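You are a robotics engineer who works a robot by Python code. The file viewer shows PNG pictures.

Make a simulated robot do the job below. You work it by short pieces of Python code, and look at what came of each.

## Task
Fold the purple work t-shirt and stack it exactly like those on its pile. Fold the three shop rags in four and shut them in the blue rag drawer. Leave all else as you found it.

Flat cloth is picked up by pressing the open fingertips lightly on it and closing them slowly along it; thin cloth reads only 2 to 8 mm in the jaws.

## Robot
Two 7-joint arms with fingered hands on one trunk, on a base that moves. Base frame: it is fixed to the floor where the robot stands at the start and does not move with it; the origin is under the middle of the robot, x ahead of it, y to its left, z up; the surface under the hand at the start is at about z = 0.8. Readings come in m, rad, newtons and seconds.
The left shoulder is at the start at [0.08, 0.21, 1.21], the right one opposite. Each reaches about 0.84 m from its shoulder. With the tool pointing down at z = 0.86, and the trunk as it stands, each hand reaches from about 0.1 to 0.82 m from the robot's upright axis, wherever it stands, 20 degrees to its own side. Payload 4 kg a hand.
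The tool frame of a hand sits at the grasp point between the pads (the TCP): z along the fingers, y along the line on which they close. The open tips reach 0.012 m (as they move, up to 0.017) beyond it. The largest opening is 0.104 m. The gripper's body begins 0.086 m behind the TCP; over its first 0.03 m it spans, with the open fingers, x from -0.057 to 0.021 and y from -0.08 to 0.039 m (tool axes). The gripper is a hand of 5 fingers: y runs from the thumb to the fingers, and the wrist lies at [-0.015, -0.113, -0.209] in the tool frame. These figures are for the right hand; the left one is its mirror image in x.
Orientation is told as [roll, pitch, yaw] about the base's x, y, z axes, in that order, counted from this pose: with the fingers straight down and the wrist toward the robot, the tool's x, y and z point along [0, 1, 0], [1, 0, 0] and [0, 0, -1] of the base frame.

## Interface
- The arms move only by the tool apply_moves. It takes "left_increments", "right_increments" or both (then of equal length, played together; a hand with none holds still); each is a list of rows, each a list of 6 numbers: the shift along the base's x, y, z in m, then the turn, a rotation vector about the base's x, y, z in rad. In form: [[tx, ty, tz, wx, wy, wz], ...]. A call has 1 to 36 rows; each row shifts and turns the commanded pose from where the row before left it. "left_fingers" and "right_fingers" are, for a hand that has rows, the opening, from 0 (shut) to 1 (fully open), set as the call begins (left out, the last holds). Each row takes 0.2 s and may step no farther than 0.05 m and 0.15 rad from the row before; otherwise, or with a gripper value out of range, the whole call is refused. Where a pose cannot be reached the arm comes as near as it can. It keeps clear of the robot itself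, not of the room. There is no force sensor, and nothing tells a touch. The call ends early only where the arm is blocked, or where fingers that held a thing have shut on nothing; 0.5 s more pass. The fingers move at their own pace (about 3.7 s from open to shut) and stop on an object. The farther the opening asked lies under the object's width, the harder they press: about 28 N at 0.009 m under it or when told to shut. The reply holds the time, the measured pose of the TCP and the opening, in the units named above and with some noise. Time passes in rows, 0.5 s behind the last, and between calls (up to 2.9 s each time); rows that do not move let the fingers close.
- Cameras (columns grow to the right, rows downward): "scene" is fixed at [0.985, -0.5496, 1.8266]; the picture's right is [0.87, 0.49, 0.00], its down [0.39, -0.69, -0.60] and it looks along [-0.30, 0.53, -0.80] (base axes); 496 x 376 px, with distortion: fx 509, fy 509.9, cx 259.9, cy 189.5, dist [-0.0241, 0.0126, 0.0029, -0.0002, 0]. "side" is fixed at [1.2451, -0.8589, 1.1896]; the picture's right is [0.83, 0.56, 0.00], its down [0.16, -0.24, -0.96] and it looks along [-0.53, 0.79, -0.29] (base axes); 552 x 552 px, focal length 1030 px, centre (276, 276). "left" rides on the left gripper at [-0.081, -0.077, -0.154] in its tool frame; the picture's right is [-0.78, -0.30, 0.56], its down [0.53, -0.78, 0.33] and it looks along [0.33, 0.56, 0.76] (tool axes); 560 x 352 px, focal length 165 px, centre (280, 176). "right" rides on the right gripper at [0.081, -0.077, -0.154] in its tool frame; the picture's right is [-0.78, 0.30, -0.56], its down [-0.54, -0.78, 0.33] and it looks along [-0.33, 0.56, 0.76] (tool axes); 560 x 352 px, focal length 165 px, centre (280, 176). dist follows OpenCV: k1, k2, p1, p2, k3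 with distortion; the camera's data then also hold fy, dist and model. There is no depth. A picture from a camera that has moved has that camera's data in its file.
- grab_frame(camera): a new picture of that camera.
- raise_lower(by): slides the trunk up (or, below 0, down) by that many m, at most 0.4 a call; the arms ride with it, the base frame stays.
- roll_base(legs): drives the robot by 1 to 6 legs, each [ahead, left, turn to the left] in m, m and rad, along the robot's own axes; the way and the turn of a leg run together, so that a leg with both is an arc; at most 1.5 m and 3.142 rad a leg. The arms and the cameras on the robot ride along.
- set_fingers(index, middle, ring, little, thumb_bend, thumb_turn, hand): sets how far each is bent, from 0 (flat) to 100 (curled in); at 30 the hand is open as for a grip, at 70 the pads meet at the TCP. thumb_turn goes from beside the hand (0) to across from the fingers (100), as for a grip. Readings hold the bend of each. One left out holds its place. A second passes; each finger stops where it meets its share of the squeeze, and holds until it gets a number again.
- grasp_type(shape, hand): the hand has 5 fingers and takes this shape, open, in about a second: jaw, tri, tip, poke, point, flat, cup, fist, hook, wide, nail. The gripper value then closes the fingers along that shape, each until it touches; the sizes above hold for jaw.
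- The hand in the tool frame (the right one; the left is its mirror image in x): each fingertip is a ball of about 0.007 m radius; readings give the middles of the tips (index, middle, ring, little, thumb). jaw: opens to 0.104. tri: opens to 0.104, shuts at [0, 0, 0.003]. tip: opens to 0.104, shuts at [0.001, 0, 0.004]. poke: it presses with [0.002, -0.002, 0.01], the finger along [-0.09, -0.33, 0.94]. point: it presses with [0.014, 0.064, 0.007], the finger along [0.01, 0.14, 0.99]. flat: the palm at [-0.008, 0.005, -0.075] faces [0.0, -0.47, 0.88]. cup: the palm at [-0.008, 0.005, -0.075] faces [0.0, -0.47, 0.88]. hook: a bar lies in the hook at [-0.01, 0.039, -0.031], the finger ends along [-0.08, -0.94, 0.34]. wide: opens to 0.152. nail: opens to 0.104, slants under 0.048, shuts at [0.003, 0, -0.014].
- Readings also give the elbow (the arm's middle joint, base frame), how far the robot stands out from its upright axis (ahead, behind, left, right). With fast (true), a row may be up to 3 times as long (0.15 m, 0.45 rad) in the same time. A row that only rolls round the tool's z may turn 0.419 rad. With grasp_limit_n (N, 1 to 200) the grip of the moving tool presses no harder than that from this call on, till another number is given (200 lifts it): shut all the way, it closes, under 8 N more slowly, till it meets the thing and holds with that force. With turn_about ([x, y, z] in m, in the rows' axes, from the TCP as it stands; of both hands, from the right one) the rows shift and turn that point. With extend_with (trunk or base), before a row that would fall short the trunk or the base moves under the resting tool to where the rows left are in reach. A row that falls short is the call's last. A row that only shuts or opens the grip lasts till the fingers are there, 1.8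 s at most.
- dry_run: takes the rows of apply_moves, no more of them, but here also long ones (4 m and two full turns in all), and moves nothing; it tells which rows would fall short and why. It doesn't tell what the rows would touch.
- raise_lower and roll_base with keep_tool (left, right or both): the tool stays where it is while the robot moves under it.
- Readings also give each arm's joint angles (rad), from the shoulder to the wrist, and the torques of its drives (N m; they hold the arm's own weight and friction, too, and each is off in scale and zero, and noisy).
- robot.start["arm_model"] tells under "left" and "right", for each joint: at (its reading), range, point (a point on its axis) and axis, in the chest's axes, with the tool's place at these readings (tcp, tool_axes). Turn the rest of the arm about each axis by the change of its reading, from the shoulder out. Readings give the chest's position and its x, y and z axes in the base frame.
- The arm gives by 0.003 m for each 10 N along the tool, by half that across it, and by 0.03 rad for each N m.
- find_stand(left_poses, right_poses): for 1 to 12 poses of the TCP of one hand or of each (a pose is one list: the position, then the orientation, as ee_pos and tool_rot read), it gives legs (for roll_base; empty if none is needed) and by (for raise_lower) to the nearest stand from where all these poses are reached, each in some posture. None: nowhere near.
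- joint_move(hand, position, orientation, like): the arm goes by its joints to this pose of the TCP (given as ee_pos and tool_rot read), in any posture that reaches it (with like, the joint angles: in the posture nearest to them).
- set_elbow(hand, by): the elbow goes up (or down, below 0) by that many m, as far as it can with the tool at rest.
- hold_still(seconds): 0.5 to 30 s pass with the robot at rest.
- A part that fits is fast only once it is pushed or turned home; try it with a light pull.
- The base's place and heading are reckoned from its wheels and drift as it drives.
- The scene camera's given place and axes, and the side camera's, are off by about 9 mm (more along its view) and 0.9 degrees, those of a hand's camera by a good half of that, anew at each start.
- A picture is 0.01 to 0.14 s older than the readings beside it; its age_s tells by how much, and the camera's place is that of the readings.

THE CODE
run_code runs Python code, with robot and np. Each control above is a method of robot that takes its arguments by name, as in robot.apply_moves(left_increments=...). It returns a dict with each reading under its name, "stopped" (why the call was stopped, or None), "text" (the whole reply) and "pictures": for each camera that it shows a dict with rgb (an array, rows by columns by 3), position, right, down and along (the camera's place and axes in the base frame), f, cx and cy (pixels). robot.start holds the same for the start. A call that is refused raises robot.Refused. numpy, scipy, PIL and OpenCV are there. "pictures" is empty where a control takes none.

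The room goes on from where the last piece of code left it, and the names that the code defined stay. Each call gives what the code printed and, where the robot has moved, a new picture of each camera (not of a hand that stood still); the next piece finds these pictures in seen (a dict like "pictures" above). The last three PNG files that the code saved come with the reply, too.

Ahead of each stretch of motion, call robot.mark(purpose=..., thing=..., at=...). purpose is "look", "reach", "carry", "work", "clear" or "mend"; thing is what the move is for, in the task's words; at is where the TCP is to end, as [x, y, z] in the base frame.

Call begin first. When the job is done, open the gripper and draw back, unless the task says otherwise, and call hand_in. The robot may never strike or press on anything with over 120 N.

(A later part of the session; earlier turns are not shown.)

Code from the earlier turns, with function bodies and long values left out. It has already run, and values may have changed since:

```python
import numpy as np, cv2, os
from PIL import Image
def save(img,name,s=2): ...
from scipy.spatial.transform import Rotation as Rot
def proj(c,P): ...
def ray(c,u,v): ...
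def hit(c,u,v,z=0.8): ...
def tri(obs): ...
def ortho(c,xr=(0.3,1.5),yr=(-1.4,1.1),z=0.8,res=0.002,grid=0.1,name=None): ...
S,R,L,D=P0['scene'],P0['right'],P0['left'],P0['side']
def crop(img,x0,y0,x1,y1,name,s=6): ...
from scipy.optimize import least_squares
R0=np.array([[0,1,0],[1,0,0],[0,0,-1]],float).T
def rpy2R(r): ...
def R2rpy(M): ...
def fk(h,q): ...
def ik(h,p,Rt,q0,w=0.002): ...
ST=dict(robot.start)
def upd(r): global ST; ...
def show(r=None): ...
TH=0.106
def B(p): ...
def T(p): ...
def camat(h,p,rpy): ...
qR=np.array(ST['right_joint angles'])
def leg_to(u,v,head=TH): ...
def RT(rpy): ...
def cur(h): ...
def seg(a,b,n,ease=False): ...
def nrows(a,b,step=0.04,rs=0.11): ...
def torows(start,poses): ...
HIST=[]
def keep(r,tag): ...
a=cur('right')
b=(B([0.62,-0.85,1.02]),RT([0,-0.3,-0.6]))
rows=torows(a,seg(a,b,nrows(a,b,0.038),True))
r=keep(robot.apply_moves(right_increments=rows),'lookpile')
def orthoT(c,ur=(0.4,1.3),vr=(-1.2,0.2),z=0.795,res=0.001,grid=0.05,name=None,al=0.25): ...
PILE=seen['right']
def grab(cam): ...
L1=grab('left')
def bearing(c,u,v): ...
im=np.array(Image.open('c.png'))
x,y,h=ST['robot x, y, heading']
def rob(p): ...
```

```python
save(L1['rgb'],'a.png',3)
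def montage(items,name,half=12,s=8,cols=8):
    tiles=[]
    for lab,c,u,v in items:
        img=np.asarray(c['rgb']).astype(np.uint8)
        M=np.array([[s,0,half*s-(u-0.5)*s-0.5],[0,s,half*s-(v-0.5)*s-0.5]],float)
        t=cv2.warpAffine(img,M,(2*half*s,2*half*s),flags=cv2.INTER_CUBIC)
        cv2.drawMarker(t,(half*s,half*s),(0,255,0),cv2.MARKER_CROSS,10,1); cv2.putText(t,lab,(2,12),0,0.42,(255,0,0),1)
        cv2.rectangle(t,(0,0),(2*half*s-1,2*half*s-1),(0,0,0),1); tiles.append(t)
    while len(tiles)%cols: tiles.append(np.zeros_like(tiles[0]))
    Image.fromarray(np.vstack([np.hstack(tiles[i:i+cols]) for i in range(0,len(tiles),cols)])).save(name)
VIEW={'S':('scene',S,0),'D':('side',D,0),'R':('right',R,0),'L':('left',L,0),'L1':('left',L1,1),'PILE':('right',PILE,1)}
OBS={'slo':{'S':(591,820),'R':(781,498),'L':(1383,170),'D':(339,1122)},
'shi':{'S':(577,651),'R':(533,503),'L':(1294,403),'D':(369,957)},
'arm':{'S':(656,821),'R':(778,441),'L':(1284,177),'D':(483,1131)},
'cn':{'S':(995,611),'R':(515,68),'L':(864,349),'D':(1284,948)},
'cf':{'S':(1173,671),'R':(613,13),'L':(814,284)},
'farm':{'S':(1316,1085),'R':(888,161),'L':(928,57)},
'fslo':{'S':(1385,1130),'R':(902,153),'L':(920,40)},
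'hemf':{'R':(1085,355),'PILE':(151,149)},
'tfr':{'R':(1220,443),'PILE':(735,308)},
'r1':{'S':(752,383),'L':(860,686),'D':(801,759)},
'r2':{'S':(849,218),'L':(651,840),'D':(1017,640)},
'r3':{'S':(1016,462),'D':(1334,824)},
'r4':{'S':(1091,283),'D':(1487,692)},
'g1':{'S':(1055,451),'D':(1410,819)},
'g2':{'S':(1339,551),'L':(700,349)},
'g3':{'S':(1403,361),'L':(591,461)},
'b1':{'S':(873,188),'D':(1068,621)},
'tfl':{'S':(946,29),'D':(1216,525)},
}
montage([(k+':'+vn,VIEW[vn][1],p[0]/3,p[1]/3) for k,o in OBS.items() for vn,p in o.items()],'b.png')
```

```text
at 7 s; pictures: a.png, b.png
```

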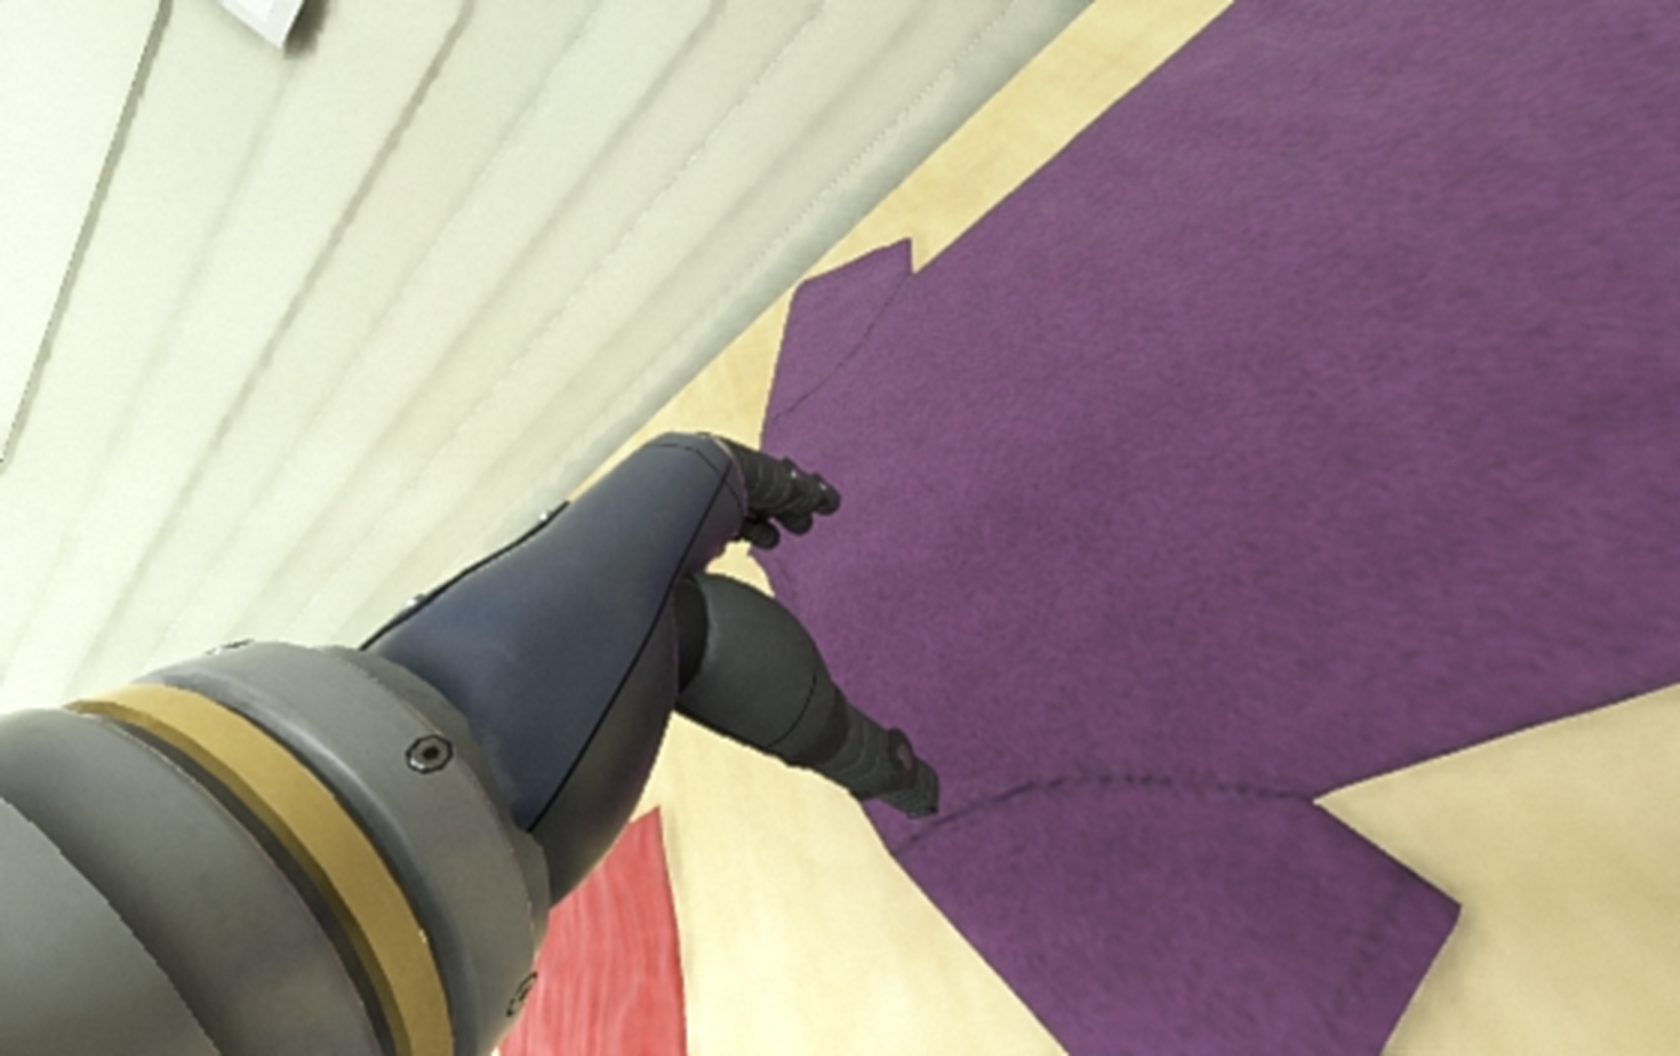

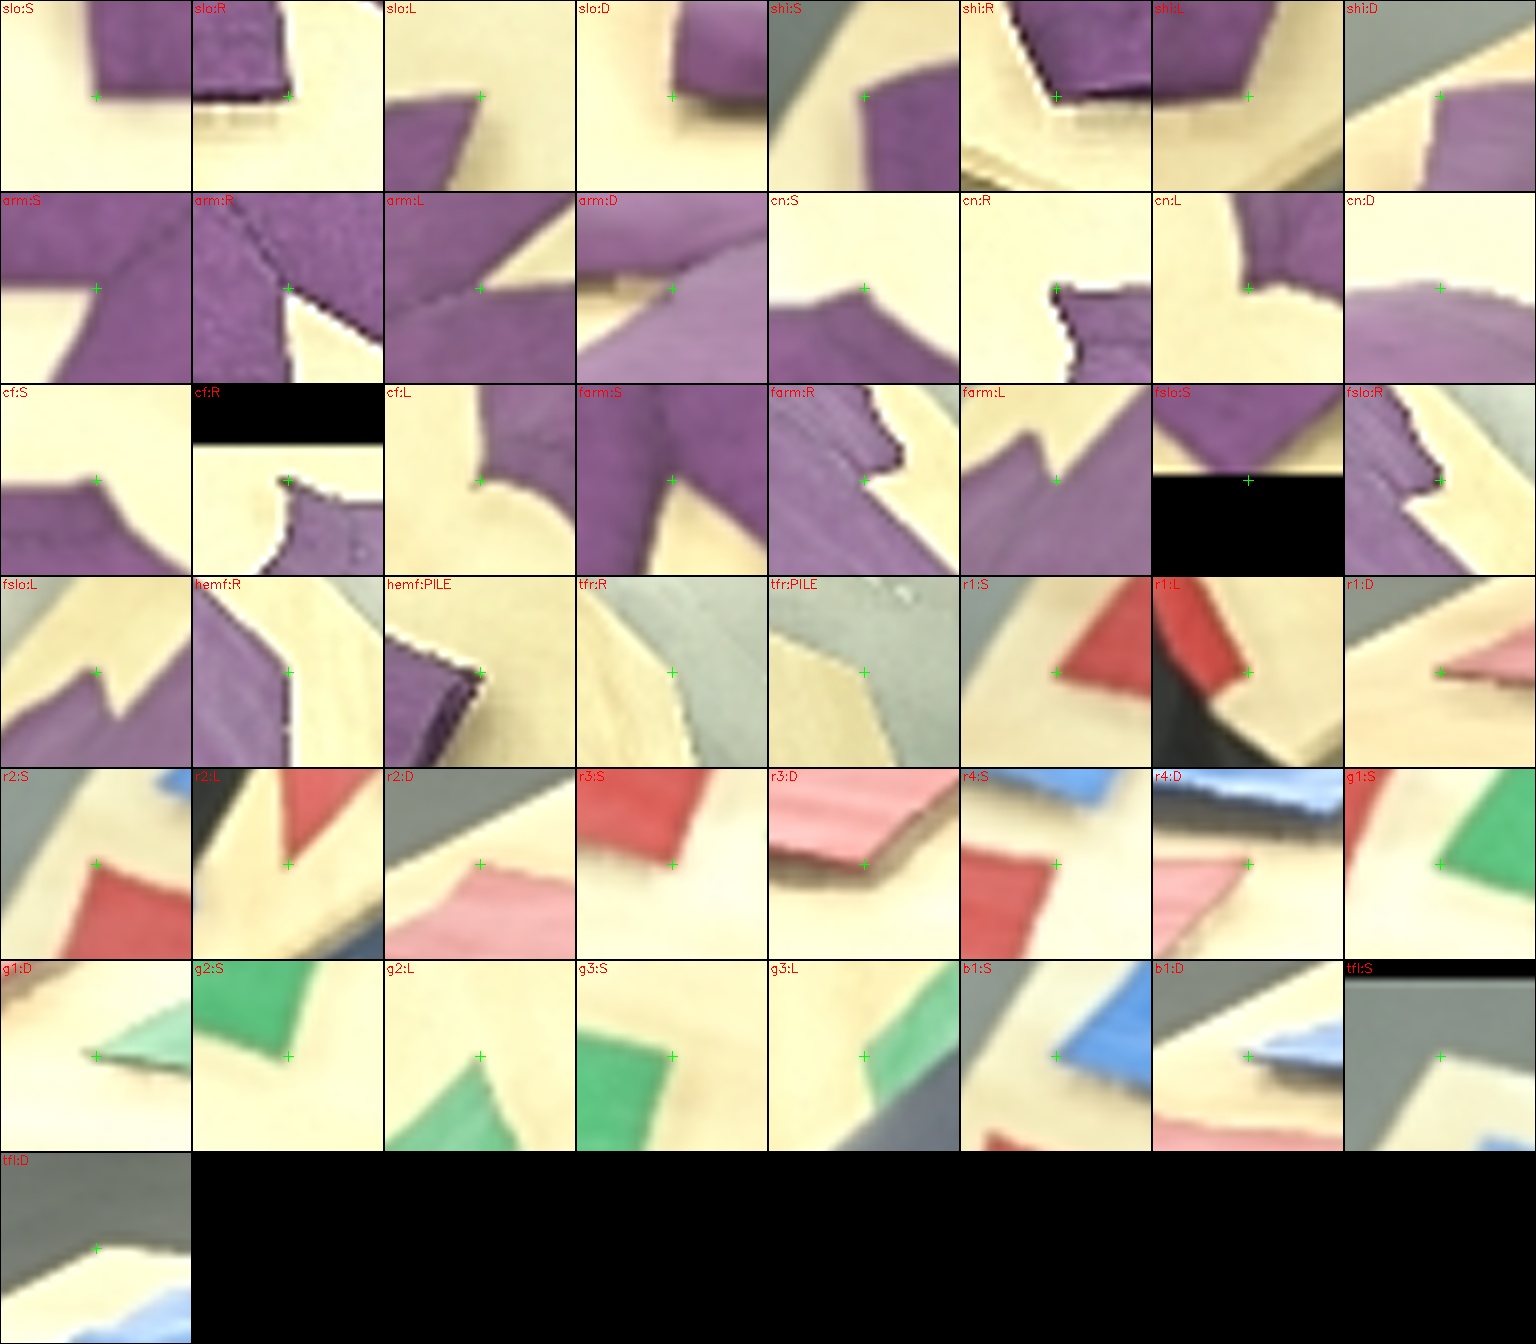

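```python
for k,p in {'slo':(1462,906),'arm':(1313,801),'farm':(915,273),'fslo':(910,238),'cf':(749,552),'r3':(660,806)}.items(): OBS[k]['L1']=p
OBS['pfl']={'R':(1153.5,466.5),'PILE':(300,362)}
OBS['tnr']={'PILE':(962,922)}
OBS['tbl']={'L':(478,512)}
EDG=[('far','R',(790,5)),('far','R',(1000,219)),('front','R',(0,307)),('front','R',(890,692)),('front','L',(1680,183)),('front','L',(545,942)),('far','L',(915,0)),
('far','L1',(1097,0)),('far','L1',(570,500)),('far','PILE',(50,0)),('front','PILE',(822,1056)),('front','S',(255,1128)),('left','S',(1488,157)),('front','D',(0,1128))]
montage([(k+':'+vn,VIEW[vn][1],p[0]/3,p[1]/3) for k,vn,p in EDG]+[(k+':L1',L1,o['L1'][0]/3,o['L1'][1]/3) for k,o in OBS.items() if 'L1' in o]+
 [('tip%s%d'%(hh,i),c,*proj(c,np.array(robot.start[hh+'_ee_pos'])+rpy2R(robot.start[hh+'_tool_rot'])@np.array(robot.start[hh+'_fingertips'][i]))) for hh,c in(('right',R),('left',L),('left',D),('right',D),('left',S),('right',S)) for i in(0,4)],'b.png')
```

```text
at 7 s; pictures: b.png
```

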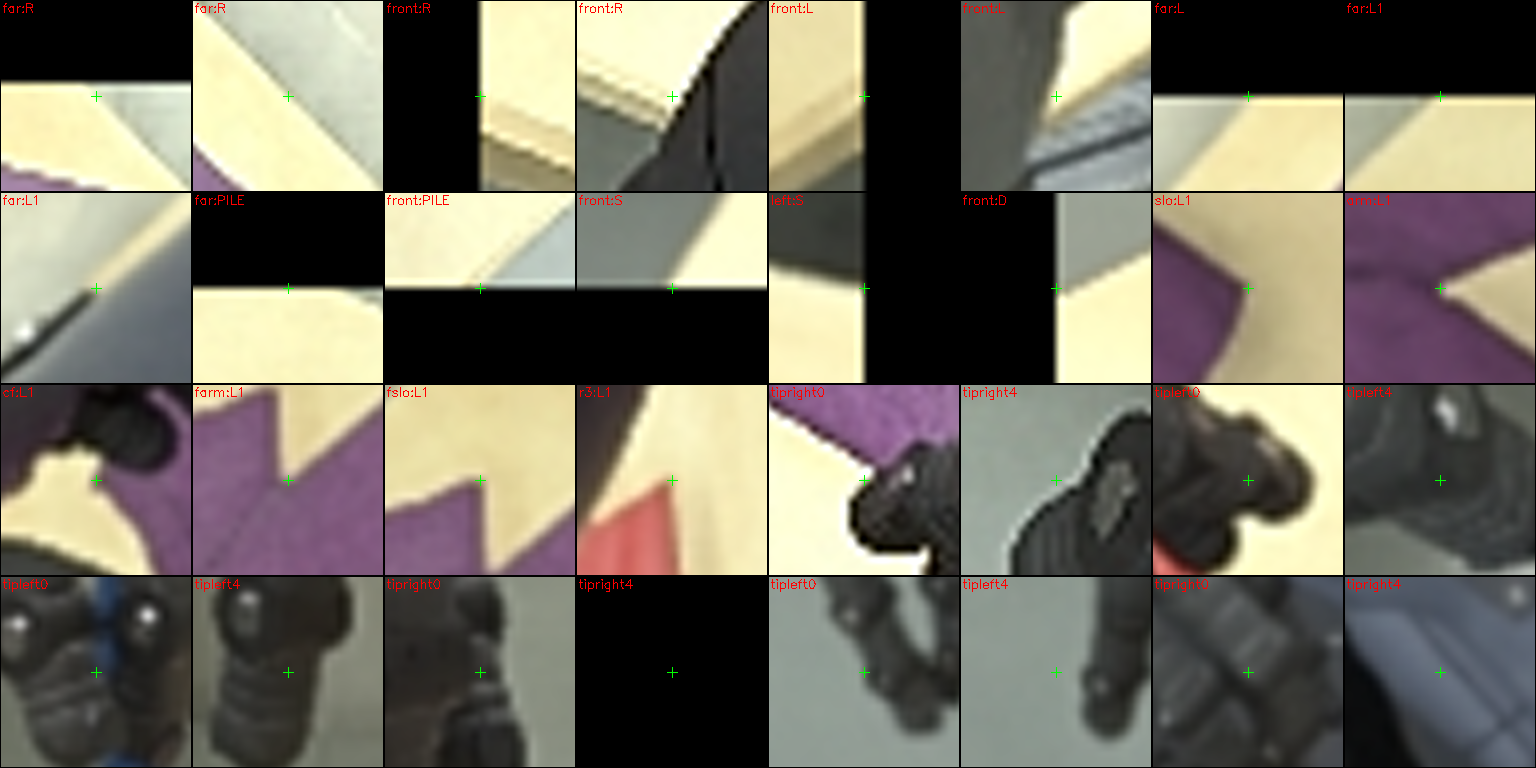

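```python
EDG=[('far','R',(790,5)),('far','R',(1000,219)),('front','R',(0,312)),('front','R',(885,696)),('front','L',(1680,183)),('front','L',(545,947)),('far','L',(912,0)),
('far','L1',(1094,0)),('far','L1',(570,499)),('far','PILE',(74,0)),('front','PILE',(821,1056)),('front','S',(253,1128)),('left','S',(1488,156)),('front','D',(0,1131))]
def tipw(st,hh,i,dz=0): return np.array(st[hh+'_ee_pos'])+rpy2R(st[hh+'_tool_rot'])@(np.array(st[hh+'_fingertips'][i])+[0,0,dz])
TIPS=[]
for hh,vn,i,d in [('right','R',0,(2.7,4.3)),('right','R',4,(-1.4,10)),('left','L',0,(3.7,0.9)),('left','L',4,(7.5,7)),('left','D',4,(-3.9,7.9)),('left','S',0,(6.6,5.4)),('left','S',4,(6.5,5.4))]:
    TIPS.append((vn,dict(robot.start),hh,i,proj(VIEW[vn][1],tipw(robot.start,hh,i))+d,0))
TIPS.append(('D',dict(ST),'left',4,np.array([255.5,179.]),1))
TIPS.append(('S',dict(ST),'left',4,np.array([769/3,596/3]),1))
def fixcam(c,e):
    c=dict(c); A=np.stack([c['right'],c['down'],c['along']],1); U_,_,Vt=np.linalg.svd(A); A=U_@Vt
    c['position']=c['position']+A@e[:3]; A=A@Rot.from_rotvec(e[3:]).as_matrix()
    c['right'],c['down'],c['along']=A[:,0],A[:,1],A[:,2]; return c
def drift(p,d,ctr,vec=False):
    Rz=Rot.from_euler('z',d[2]).as_matrix()
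    return Rz@p if vec else Rz@(p-ctr)+ctr+[d[0],d[1],0]
def driftcam(c,d,ctr):
    c=dict(c); c['position']=drift(c['position'],d,ctr)
    for k in('right','down','along'): c[k]=drift(c[k],d,ctr,True)
    return c
CTR={1:np.array([0.32,-0.25,0])}
names=list(OBS); cams=['scene','side','right','left']
def unpack(x):
    ce={c:x[6*i:6*i+6] for i,c in enumerate(cams)}; tb=x[24:31]; dz=x[31]
    dr={k:x[32+3*j:35+3*j] for j,k in enumerate(CTR)}; o=32+3*len(CTR)
    return ce,tb,dz,dr,{n:x[o+3*i:o+3*i+3] for i,n in enumerate(names)}
def views(ce,dr):
    V={}
    for vn,(cn,c,st) in VIEW.items():
        c=fixcam(c,ce[cn]); V[vn]=driftcam(c,dr[st],CTR[st]) if st else c
    return V
def resid(x,verbose=False):
    ce,tb,dz,dr,pts=unpack(x); V=views(ce,dr); r=[]
    th,uf,ub,vr,vl,zt,hs=tb; Rz=Rot.from_euler('z',th).as_matrix()
    for c in cams:
        s=(0.005,0.006) if c in('left','right') else (0.009,0.011); r+=list(ce[c][:3]/s[0])+list(ce[c][3:]/s[1])
    for k in dr: r+=list(dr[k]/[0.01,0.01,0.015])
    r+=[dz/0.004,(hs-0.007)/0.004]
    for n,o in OBS.items():
        for vn,p in o.items():
            e=(proj(V[vn],pts[n])-np.array(p)/3); r+=list(e/(0.9 if vn=='D' else 0.5))
            if verbose and np.abs(e).max()>0.9: print(n,vn,e.round(1))
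        q=Rz.T@pts[n]
        if n in('tfr','tfl','tnr','tbl'):
            tg={'tfr':(ub,vr),'tfl':(uf,vl),'tnr':(uf,vr),'tbl':(ub,vl)}[n]; r+=list((q-[tg[0],tg[1],zt])/0.002)
        elif n[0] in 'rgb' and n[1].isdigit(): r.append((q[2]-zt-0.003)/0.002)
        elif n[0]!='p': r.append((q[2]-zt-hs)/0.003)
    for k,vn,p in EDG:
        a={'far':([ub,0,zt],[0,1,0]),'front':([uf,0,zt],[0,1,0]),'left':([0,vl,zt],[1,0,0]),'right':([0,vr,zt],[1,0,0])}[k]
        c=V[vn]; n=np.cross(Rz@a[0]-c['position'],Rz@a[1]); n/=np.linalg.norm(n); d=ray(c,p[0]/3,p[1]/3)
        e=n@d*c['f']/(d@c['along']); r.append(e/(1.0 if k=='front' else 0.6))
        if verbose and abs(e)>0.9: print(k,vn,round(e,1))
    for vn,st,hh,i,p,k in TIPS:
        w=tipw(st,hh,i,dz); w=drift(w,dr[k],CTR[k]) if k else w
        e=proj(V[vn],w)-p; r+=list(e/1.5)
        if verbose: print('tip',vn,i,e.round(1))
    return np.array(r)
x0=np.r_[np.zeros(24),TH,0.45,1.26,-1.11,0.88,0.79,0.007,0,np.zeros(3*len(CTR))]
for n in names:
    vn,p=list(OBS[n].items())[0]; x0=np.r_[x0,hit(VIEW[vn][1],p[0]/3,p[1]/3,0.857 if n[0]=='p' else 0.795)]
sol=least_squares(resid,x0,loss='soft_l1'); ce,tb,dz,dr,pts=unpack(sol.x); resid(sol.x,True)
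sd=np.sqrt(np.diag(np.linalg.inv(sol.jac.T@sol.jac)))
print(sol.cost,{k:v.round(4) for k,v in ce.items()},'\n',tb.round(4),sd[24:31].round(4),dz,dr,sd[32:35])
for n in names: print(n,T(pts[n]).round(3))
```

```text
shi D [-0.4  2.2]
arm D [ 1.1 -0.4]
front R -1.4
far L 1.1
tip R 0 [-1.3  0.5]
tip R 4 [1.4 1.1]
tip L 0 [0.2 1.6]
tip L 4 [-1.1 -3.8]
tip D 4 [ 0.4 -0.1]
tip S 0 [-0.  -0.4]
tip S 4 [0.3 0.1]
tip D 4 [0.1 0.1]
tip S 4 [ 0.2 -0.4]
28.862972820163098 {'scene': array([-0.005 ,  0.0005, -0.0107,  0.0074, -0.0093,  0.007 ]), 'side': array([-0.0008, -0.0045,  0.0067,  0.0031,  0.002 ,  0.0102]), 'right': array([-0.0014, -0.0055,  0.0078,  0.0032, -0.003 , -0.0038]), 'left': array([-0.0054, -0.0027,  0.0009,  0.0012,  0.0033,  0.0067])} 
 [ 0.1054  0.4546  1.2502 -1.1116  0.8818  0.8002  0.0043] [0.0029 0.0013 0.0052 0.0053 0.0069 0.0036 0.0015] 0.001080719687391335 {1: array([ 0.00602839, -0.00604125,  0.00206113])} [0.00204172 0.00156545 0.00200778]
slo [ 0.558 -0.212  0.804]
shi [ 0.473 -0.077  0.804]
arm [ 0.603 -0.192  0.802]
cn [0.778 0.093 0.803]
cf [0.929 0.09  0.804]
farm [ 1.102 -0.196  0.803]
fslo [ 1.15  -0.211  0.805]
hemf [ 1.09  -0.609  0.809]
tfr [ 1.25  -1.113  0.801]
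r1 [0.484 0.255 0.804]
r2 [0.48  0.512 0.804]
r3 [0.743 0.257 0.804]
r4 [0.738 0.514 0.803]
g1 [0.77  0.284 0.803]
g2 [1.029 0.268 0.803]
g3 [1.042 0.524 0.803]
b1 [0.485 0.568 0.804]
tfl [0.455 0.881 0.799]
pfl [ 0.884 -0.697  0.847]
tnr [ 0.455 -1.111  0.799]
tbl [1.25  0.882 0.801]
at 7 s; pictures: none, as the robot has not moved
```

```python
CE={k:v.copy() for k,v in ce.items()}; TH0=float(tb[0])
# table frame = Rz(TB[2]) * odo + TB[:2]
def set_tb_from_drift(d,ctr):
    global TB,TH
    o=Rot.from_euler('z',-TH0).as_matrix()@drift(np.zeros(3),d,ctr); TB=np.array([o[0],o[1],d[2]-TH0]); TH=-TB[2]
set_tb_from_drift(dr[1],CTR[1])
def T(p): return np.asarray(p,float)@Rot.from_euler('z',TB[2]).as_matrix().T+[TB[0],TB[1],0]
def B(p): return (np.asarray(p,float)-[TB[0],TB[1],0])@Rot.from_euler('z',TB[2]).as_matrix()
def movecam(c,tb_):
    c=dict(c); Rz=Rot.from_euler('z',tb_[2]).as_matrix(); c['position']=Rz@c['position']+[tb_[0],tb_[1],0]
    for k in('right','down','along'): c[k]=Rz@c[k]
    return c
def tc(name,c,start=False):
    return movecam(fixcam(c,CE[name]),[0,0,-TH0] if (start or name in('scene','side')) else TB)
def orthoT(c,ur=(0.4,1.3),vr=(-1.2,0.2),z=0.804,res=0.001,grid=0.05,name=None,al=0.25):
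    us=np.arange(ur[1],ur[0],-res); vs=np.arange(vr[1],vr[0],-res)
    U,V=np.meshgrid(us,vs,indexing='ij')
    uv=proj(c,np.stack([U,V,np.full_like(U,z)],-1)).astype(np.float32)
    im=cv2.remap(np.ascontiguousarray(c['rgb']).astype(np.uint8),uv[...,0]-0.5,uv[...,1]-0.5,cv2.INTER_CUBIC)
    if grid:
        ov=im.copy()
        gx=np.arange(np.ceil(ur[0]/grid)*grid,ur[1],grid); gy=np.arange(np.ceil(vr[0]/grid)*grid,vr[1],grid)
        for x in gx: r_=int(round((ur[1]-x)/res)); cv2.line(ov,(0,r_),(im.shape[1],r_),(0,255,255),1)
        for y in gy: q=int(round((vr[1]-y)/res)); cv2.line(ov,(q,0),(q,im.shape[0]),(0,255,255),1)
        im=cv2.addWeighted(im,1-al,ov,al,0)
        for x in gx: cv2.putText(im,'%.2f'%x,(2,int(round((ur[1]-x)/res))-2),0,0.42,(255,60,0),1)
        for y in gy[::(1 if grid/res>45 else 2)]: cv2.putText(im,'%.2f'%y,(int(round((vr[1]-y)/res))+1,12),0,0.38,(255,60,0),1)
    if name: Image.fromarray(im).save(name)
    return im
PILEt=tc('right',PILE); L1t=tc('left',L1); St=tc('scene',S); Rt0=tc('right',R,True); Lt0=tc('left',L,True)
orthoT(PILEt,(0.4,1.05),(-1.15,-0.5),z=0.847,res=0.0007,name='a.png')
ims=[orthoT(c,(0.4,1.3),(-0.7,0.2),res=0.0012) for c in(L1t,St,Rt0,PILEt)]
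Image.fromarray(np.vstack([np.hstack(ims[:2]),np.hstack(ims[2:])])).save('b.png')
print(TB,TH)
# how does the arm pick its elbow? compare with a least-motion solution
def chest(st=None):
    st=st or ST; return np.array(st['chest position']),np.array(st['chest axes']).T
cp,cR=chest(); q=qR.copy()
for p,Q in seg(a,b,14): q,e=ik('right',cR.T@(p-cp),cR.T@Q,q,w=0.0005)
print(q.round(3),ST['right_joint angles'],(cR@fk('right',q)[2][3]+cp).round(3),ST['right_elbow'])
```

```text
[ 0.00477817 -0.00724424 -0.10333982] 0.10333982078345279
[ 1.847  0.616 -0.744  2.005  0.713 -1.446 -0.089] [1.602, 0.522, -0.426, 2.021, 0.618, -1.557, -0.218] [ 0.386 -0.608  0.956] [0.429, -0.585, 0.941]
at 7 s; pictures: a.png, b.png
```

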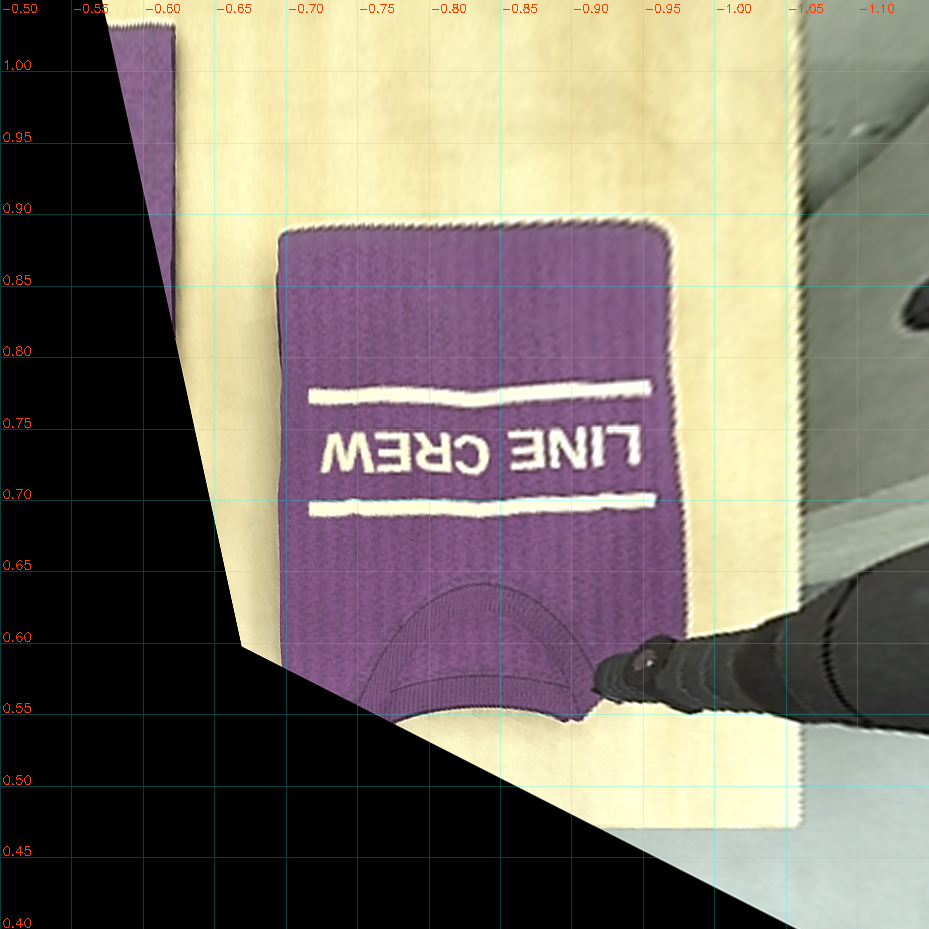

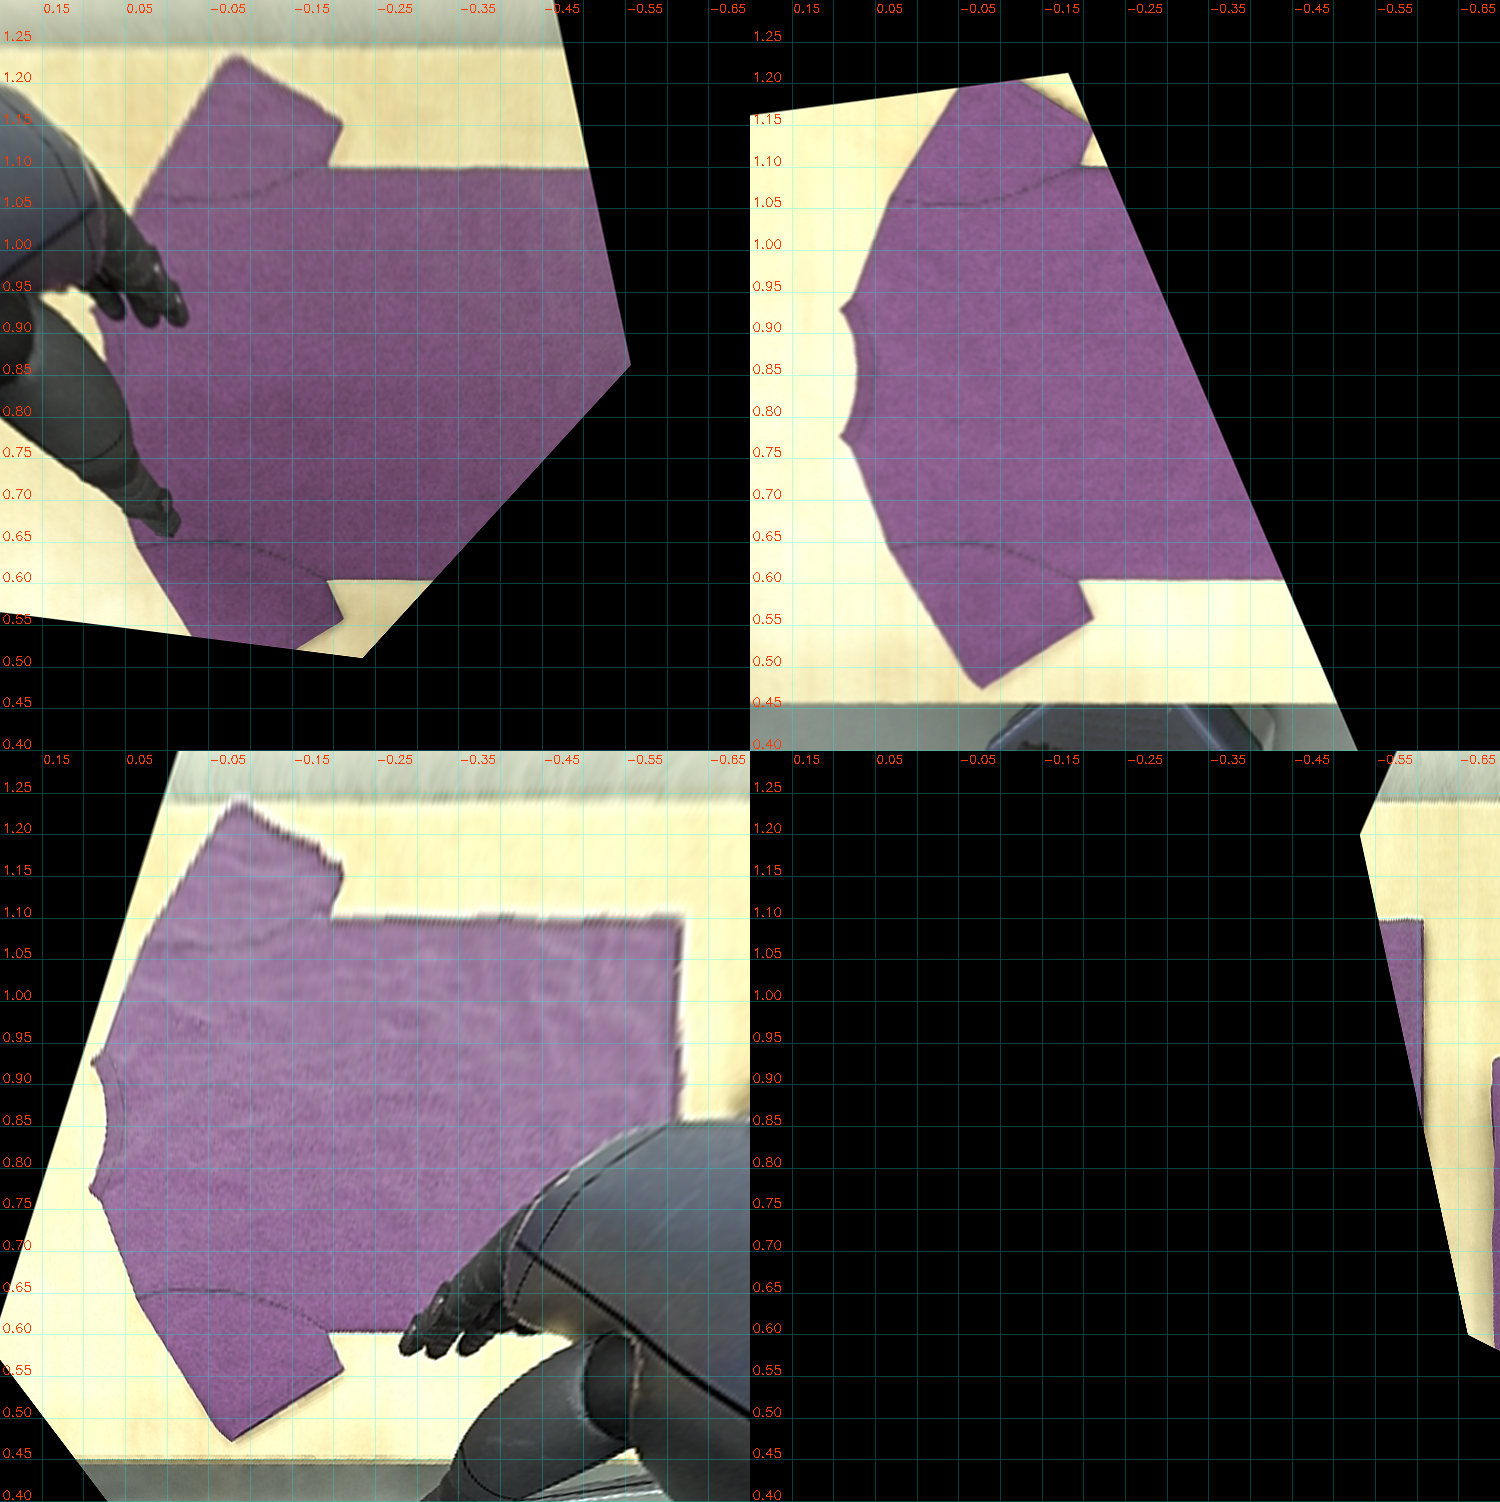

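```python
def ori(yaw=0,phi=0,pitch=0,psi=0):
    # table axes: yaw about z; phi = lean about the closing line (tool y); psi = lean about tool x; pitch = afterwards about the table's v axis
    return Rot.from_euler('y',pitch).as_matrix()@Rot.from_euler('z',yaw).as_matrix()@R0@Rot.from_euler('y',phi).as_matrix()@Rot.from_euler('x',psi).as_matrix()
def O(p,Rt): return B(p), Rot.from_euler('z',TH).as_matrix()@Rt
def ikT(h,p,Rt,base,q0,zc=1.21,w=0.002):
    Rz=Rot.from_euler('z',base[2]).as_matrix(); c=np.array([base[0],base[1],zc])+Rz@[0.003,-0.002,0]
    q,e=ik(h,Rz.T@(np.array(p)-c),Rz.T@Rt,q0,w); J=fk(h,q)[2]
    return q,e,Rz@J[3]+c,Rz@J[5]+c
print('base now',T(np.r_[ST['robot x, y, heading'][:2],0]),ST['robot x, y, heading'][2]-TH)
print(ori(-0.6,0.2)[:,2],ori(-0.6,-0.2)[:,2],ori(0,0,-0.7)[:,2])
qs=np.array([0.3,1.2,-0.8,0.8,0.3,-1.2,0.3])
for base in [(0.42,-0.30,-0.10),(0.42,-0.30,-0.15),(0.41,-0.31,-0.12),(0.42,-0.28,-0.15)]:
  for zc in(1.21,1.17):
    print(base,zc)
    for h,p,Rt in [('left',(1.18,-0.088,0.818),ori(-0.6,0.12)),('left',(1.18,-0.088,0.818),ori(-0.3,0.0)),('left',(1.18,-0.088,0.818),ori(-0.45,0.1)),('right',(1.066,-0.58,0.818),ori(0)),('left',(0.82,-0.07,0.835),ori(-0.45,0.1,-0.7)),('right',(0.945,-0.58,0.835),ori(0,0,-0.7))]:
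        q,e,el,wr=ikT(h,p,Rt,base,qs,zc); print('  ',h,q.round(2),round(e,4),el.round(2))
```

```text
base now [ 0.29901716 -0.29060845  0.        ] 0.011660179216547217
[ 0.11217714  0.16396887 -0.98006658] [-0.11217714 -0.16396887 -0.98006658] [ 0.64421769  0.         -0.76484219]
(0.42, -0.3, -0.1) 1.21
   left [ 0.27  1.16 -0.42  0.21  0.82 -0.81 -0.93] 0.0001 [ 0.78 -0.05  1.07]
   left [ 0.28  1.12 -0.51  0.3   0.75 -0.79 -0.48] 0.0001 [ 0.78 -0.04  1.06]
   left [ 0.29  1.11 -0.53  0.32  0.76 -0.79 -0.65] 0.0001 [ 0.78 -0.04  1.06]
   right [ 0.42  0.83 -0.8   0.96  0.48 -0.97  0.13] 0.0 [ 0.66 -0.64  1.  ]
   left [ 0.88 -0.6  -0.02  1.95  1.42 -0.93 -2.04] 0.0001 [ 0.39 -0.23  0.97]
   right [ 0.55 -0.09 -0.32  1.62  1.01 -0.38 -1.08] 0.0002 [ 0.44 -0.5   0.91]
(0.42, -0.3, -0.1) 1.17
   left [ 0.32  1.15 -0.51  0.38  0.82 -0.93 -0.81] 0.0001 [ 0.78 -0.03  1.03]
   left [ 0.33  1.13 -0.56  0.45  0.73 -0.9  -0.38] 0.0001 [ 0.78 -0.03  1.03]
   left [ 0.33  1.12 -0.58  0.46  0.75 -0.9  -0.55] 0.0001 [ 0.77 -0.03  1.03]
   right [ 0.44  0.87 -0.78  1.04  0.49 -1.08  0.14] 0.0 [ 0.66 -0.64  0.97]
   left [ 0.78 -0.61  0.02  2.09  1.35 -0.9  -1.87] 0.0001 [ 0.38 -0.22  0.94]
   right [ 0.57 -0.07 -0.34  1.74  0.77 -0.46 -0.81] 0.0001 [ 0.44 -0.5   0.87]
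(0.42, -0.3, -0.15) 1.21
   left [ 0.37  1.09 -0.49  0.35  0.83 -0.86 -0.87] 0.0001 [ 0.78 -0.04  1.06]
   left [ 0.38  1.07 -0.55  0.42  0.74 -0.83 -0.43] 0.0001 [ 0.78 -0.04  1.05]
   left [ 0.39  1.06 -0.57  0.43  0.76 -0.83 -0.6 ] 0.0001 [ 0.78 -0.04  1.05]
   right [ 0.34  0.87 -0.79  0.9   0.5  -0.94  0.13] 0.0 [ 0.66 -0.64  1.01]
   left [ 0.95 -0.61  0.01  1.95  1.44 -0.98 -2.06] 0.0001 [ 0.4  -0.24  0.98]
   right [ 0.55 -0.05 -0.39  1.59  0.97 -0.36 -1.03] 0.0002 [ 0.44 -0.5   0.91]
(0.42, -0.3, -0.15) 1.17
   left [ 0.41  1.1  -0.54  0.49  0.81 -0.96 -0.77] 0.0001 [ 0.78 -0.03  1.02]
   left [ 0.42  1.08 -0.58  0.54  0.72 -0.94 -0.36] 0.0 [ 0.78 -0.03  1.02]
   left [ 0.42  1.08 -0.6   0.56  0.74 -0.94 -0.53] 0.0 [ 0.78 -0.02  1.01]
   right [ 0.36  0.91 -0.78  0.98  0.51 -1.05  0.14] 0.0 [ 0.66 -0.64  0.97]
   left [ 0.87 -0.63  0.05  2.09  1.38 -0.95 -1.9 ] 0.0001 [ 0.39 -0.23  0.94]
   right [ 0.57 -0.04 -0.42  1.71  0.72 -0.44 -0.75] 0.0001 [ 0.44 -0.51  0.87]
(0.41, -0.31, -0.12) 1.21
   left [ 0.27  1.23 -0.33  0.05  0.81 -0.78 -1.04] 0.0009 [ 0.79 -0.06  1.09]
   left [ 0.29  1.18 -0.44  0.17  0.76 -0.76 -0.57] 0.0001 [ 0.78 -0.06  1.08]
   left [ 0.29  1.17 -0.46  0.2   0.77 -0.77 -0.74] 0.0001 [ 0.78 -0.06  1.08]
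   right [ 0.34  0.87 -0.79  0.88  0.49 -0.94  0.14] 0.0 [ 0.66 -0.64  1.01]
   left [ 0.9  -0.55 -0.01  1.93  1.41 -0.95 -2.01] 0.0001 [ 0.39 -0.23  0.96]
   right [ 0.54 -0.05 -0.39  1.58  0.91 -0.33 -0.96] 0.0002 [ 0.43 -0.51  0.91]
(0.41, -0.31, -0.12) 1.17
   left [ 0.32  1.2  -0.45  0.28  0.82 -0.91 -0.88] 0.0001 [ 0.78 -0.05  1.04]
   left [ 0.34  1.16 -0.52  0.36  0.74 -0.88 -0.45] 0.0001 [ 0.78 -0.04  1.04]
   left [ 0.34  1.16 -0.53  0.38  0.76 -0.88 -0.62] 0.0001 [ 0.77 -0.04  1.03]
   right [ 0.36  0.91 -0.78  0.97  0.5  -1.05  0.16] 0.0 [ 0.66 -0.65  0.98]
   left [ 0.82 -0.56  0.04  2.07  1.34 -0.93 -1.84] 0.0001 [ 0.38 -0.23  0.93]
   right [ 0.57 -0.04 -0.43  1.7   0.66 -0.42 -0.69] 0.0001 [ 0.44 -0.52  0.87]
(0.42, -0.28, -0.15) 1.21
   left [ 0.35  1.08 -0.52  0.38  0.82 -0.85 -0.81] 0.0001 [ 0.78 -0.03  1.05]
   left [ 0.36  1.06 -0.57  0.44  0.72 -0.83 -0.37] 0.0001 [ 0.78 -0.02  1.05]
   left [ 0.36  1.05 -0.59  0.45  0.74 -0.82 -0.54] 0.0001 [ 0.78 -0.02  1.05]
   right [ 0.37  0.87 -0.78  0.88  0.53 -0.94  0.07] 0.0 [ 0.65 -0.62  1.01]
   left [ 0.91 -0.66 -0.03  1.97  1.45 -0.9  -2.09] 0.0001 [ 0.39 -0.22  0.99]
   right [ 0.62 -0.03 -0.41  1.57  1.05 -0.41 -1.11] 0.0001 [ 0.44 -0.49  0.91]
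(0.42, -0.28, -0.15) 1.17
   left [ 0.39  1.1  -0.56  0.51  0.8  -0.95 -0.71] 0.0001 [ 0.78 -0.01  1.02]
   left [ 0.4   1.08 -0.6   0.56  0.7  -0.93 -0.3 ] 0.0 [ 0.78 -0.01  1.01]
   left [ 0.4   1.08 -0.62  0.57  0.72 -0.93 -0.47] 0.0 [ 0.78 -0.01  1.01]
   right [ 0.38  0.91 -0.77  0.96  0.53 -1.04  0.09] 0.0 [ 0.66 -0.63  0.98]
   left [ 0.8  -0.68  0.01  2.11  1.38 -0.85 -1.92] 0.0001 [ 0.37 -0.21  0.95]
   right [ 0.63 -0.02 -0.42  1.69  0.82 -0.49 -0.85] 0.0001 [ 0.45 -0.49  0.87]
at 7 s; pictures: none, as the robot has not moved
```

```python
def leg_to(u,v,head=0.0):
    x,y,h=ST['robot x, y, heading']; g=B([u,v,0])[:2]; d=g-[x,y]; dh=head+TH-h
    c,s=np.cos(h),np.sin(h); db=np.array([c*d[0]+s*d[1],-s*d[0]+c*d[1]])
    if abs(dh)>1e-6:
        V=np.array([[np.sin(dh),-(1-np.cos(dh))],[1-np.cos(dh),np.sin(dh)]])/dh; db=np.linalg.solve(V,db)
    return [float(db[0]),float(db[1]),float(dh)]
def mark(purpose,thing,p): robot.mark(purpose=purpose,thing=thing,at=[round(float(x),4) for x in B(p)])
def show():
    s=ST; bb=s['robot x, y, heading']
    print('t',s['clock'],'stopped',s.get('stopped'),'base',T([bb[0],bb[1],0])[:2].round(3),round(bb[2]-TH,3),'chest z',s['chest position'][2])
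    for h in('left','right'):
        print(h,T(s[h+'_ee_pos']).round(4),'rot',(np.array(s[h+'_tool_rot'])-[0,0,TH]).round(3),'gap',s[h+'_finger_gap'],'elb',T(s[h+'_elbow']).round(2),'\n   q',s[h+'_joint angles'],'tau',s[h+'_joint torques'])
mark('reach','purple work t-shirt',[0.84,-0.15,0.99])
upd(robot.roll_base(legs=[leg_to(0.42,-0.29,-0.15)])); show()
cp,cR=chest(); tgtL=O([1.12,-0.075,0.90],ori(-0.35,0.04))
qt,e=ik('left',cR.T@(tgtL[0]-cp),cR.T@tgtL[1],np.array([0.5,1.0,-0.9,0.9,0.6,-1.1,0.0])); print(qt.round(2),e)
q0=np.array(ST['left_joint angles'])
for s_ in np.linspace(0,1,9):
    p,Q,J=fk('left',q0+(qt-q0)*s_); print(T(cR@p+cp).round(3),T(cR@J[3]+cp).round(2),(cR@Q)[:,2].round(2))
```

```text
t 8.3 stopped None base [ 0.418 -0.29 ] -0.154 chest z 1.2099
left [ 0.8604 -0.155   0.989 ] rot [ 0.002  0.002 -0.15 ] gap 0.1037 elb [ 0.6  -0.34  1.05] 
   q [-1.054, 1.037, 1.353, 2.258, -0.696, -1.686, -0.894] tau [-0.33, 5.21, -4.62, 2.65, 0.92, 0.56, -0.07]
right [ 0.6528 -0.8987  1.0199] rot [ 0.    -0.297 -0.756] gap 0.1037 elb [ 0.43 -0.64  0.94] 
   q [1.6, 0.524, -0.424, 2.016, 0.623, -1.557, -0.216] tau [0.58, 5.73, 2.02, 3.78, 0.23, 1.07, 0.05]
[ 0.67  0.98 -0.83  1.05  0.75 -1.14 -0.18] 7.715260487198057e-06
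[ 0.859 -0.154  0.99 ] [ 0.6  -0.34  1.05] [-0.  0. -1.]
[ 0.951 -0.163  1.064] [ 0.65 -0.32  1.05] [ 0.27  0.02 -0.96]
[ 1.015 -0.177  1.134] [ 0.7  -0.28  1.04] [ 0.47  0.04 -0.88]
[ 1.06  -0.197  1.181] [ 0.73 -0.23  1.04] [ 0.57  0.05 -0.82]
[ 1.093 -0.216  1.19 ] [ 0.76 -0.18  1.03] [ 0.6   0.06 -0.8 ]
[ 1.12  -0.221  1.157] [ 0.77 -0.13  1.03] [ 0.54  0.06 -0.84]
[ 1.14  -0.202  1.09 ] [ 0.77 -0.07  1.03] [ 0.42  0.07 -0.91]
[ 1.143 -0.152  1.   ] [ 0.76 -0.01  1.03] [ 0.23  0.08 -0.97]
[ 1.12  -0.075  0.9  ] [0.73 0.04 1.03] [ 0.01  0.04 -1.  ]
at 8 s; pictures: scene, right, left, side
```

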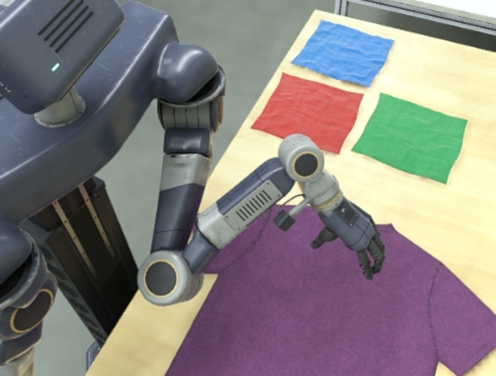

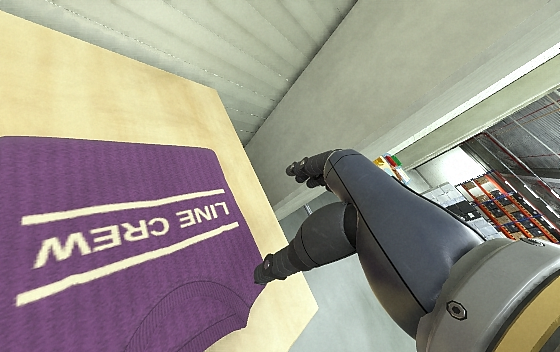

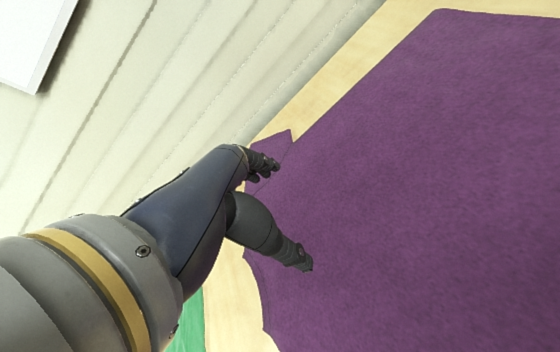

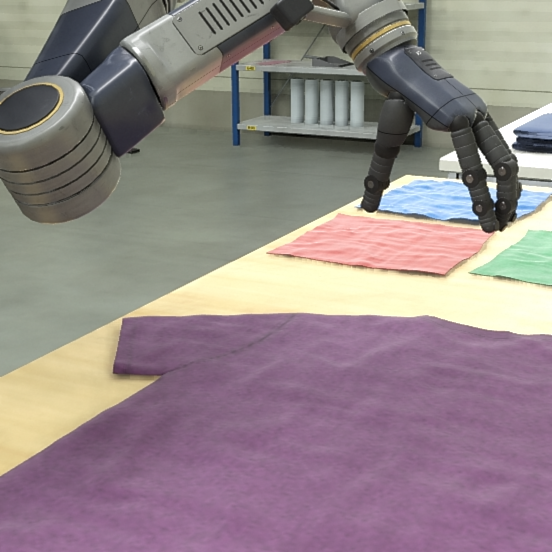

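```python
L2,R2,D2,S2=seen['left'],seen['right'],seen['side'],seen['scene']; ST2=dict(ST)
VIEW['L2']=('left',L2,2); VIEW['R2']=('right',R2,2)
NEW=[('fslo','L2',290.5,129),('farm','L2',293.5,143),('hemf','L2',437,9),('cf','L2',243,254),('cn','L2',263,330),('tfr','R2',215,88),('tnr','R2',318,311),('far','L2',385,0),('far','R2',0,14),('front','R2',274,352)]
PR=[('pa',(346,697),(21,222)),]
montage([(k,VIEW[vn][1],u,v) for k,vn,u,v in NEW]+[('thumbD',D2,370.5,205),('thumbS',S2,316,244),
 ('pa',PILE,325/3,541/3),('pa',R2,21,223),('pb',PILE,738/3,555/3),('pb',R2,225.5,193),('pc',PILE,303/3,698/3),('pc',R2,15.5,305),('pd',PILE,766/3,641/3),('pd',R2,236,226)],'b.png',cols=7)
```

```text
at 8 s; pictures: b.png
```

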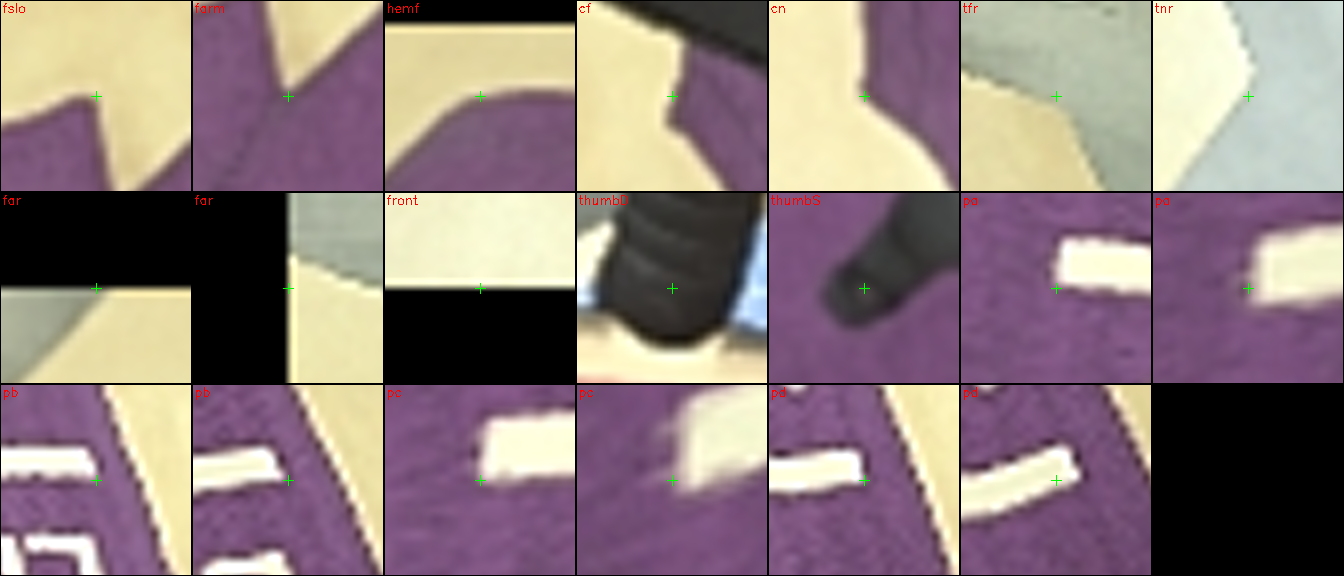

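```python
def grab(cam):
    r=robot.grab_frame(camera=cam); upd(r); return r['pictures'][cam]
L2,R2,D2,S2=grab('left'),grab('right'),grab('side'),grab('scene'); ST2=dict(ST); show()
VIEW['L2']=('left',L2,2); VIEW['R2']=('right',R2,2)
NEW=[('fslo','L2',290.5,129),('farm','L2',293.5,143),('hemf','L2',436,8.7),('cf','L2',242.3,257),('cn','L2',262.7,330),('tfr','R2',215.3,89),('tnr','R2',319,309),('far','L2',386.3,0),('far','R2',0,9.8),('front','R2',288,345)]
montage([(k,VIEW[vn][1],u,v) for k,vn,u,v in NEW]+[('thumbD',D2,369.5,205),('thumbS',S2,314.5,245),
 ('pa',PILE,325/3,541/3),('pa',R2,21.5,225),('pb',PILE,738/3,555/3),('pb',R2,225,192.7),('pc',PILE,303/3,698/3),('pc',R2,16,306.5),('pd',PILE,766/3,641/3),('pd',R2,239,225.7)],'b.png',cols=7)
```

```text
t 8.3 stopped None base [ 0.418 -0.29 ] -0.154 chest z 1.2099
left [ 0.8604 -0.155   0.989 ] rot [ 0.002  0.002 -0.15 ] gap 0.1037 elb [ 0.6  -0.34  1.05] 
   q [-1.054, 1.037, 1.353, 2.258, -0.696, -1.686, -0.894] tau [-0.33, 5.21, -4.62, 2.65, 0.92, 0.56, -0.07]
right [ 0.6528 -0.8987  1.0199] rot [ 0.    -0.297 -0.756] gap 0.1037 elb [ 0.43 -0.64  0.94] 
   q [1.6, 0.524, -0.424, 2.016, 0.623, -1.557, -0.216] tau [0.58, 5.73, 2.02, 3.78, 0.23, 1.07, 0.05]
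at 8 s; pictures: b.png
```

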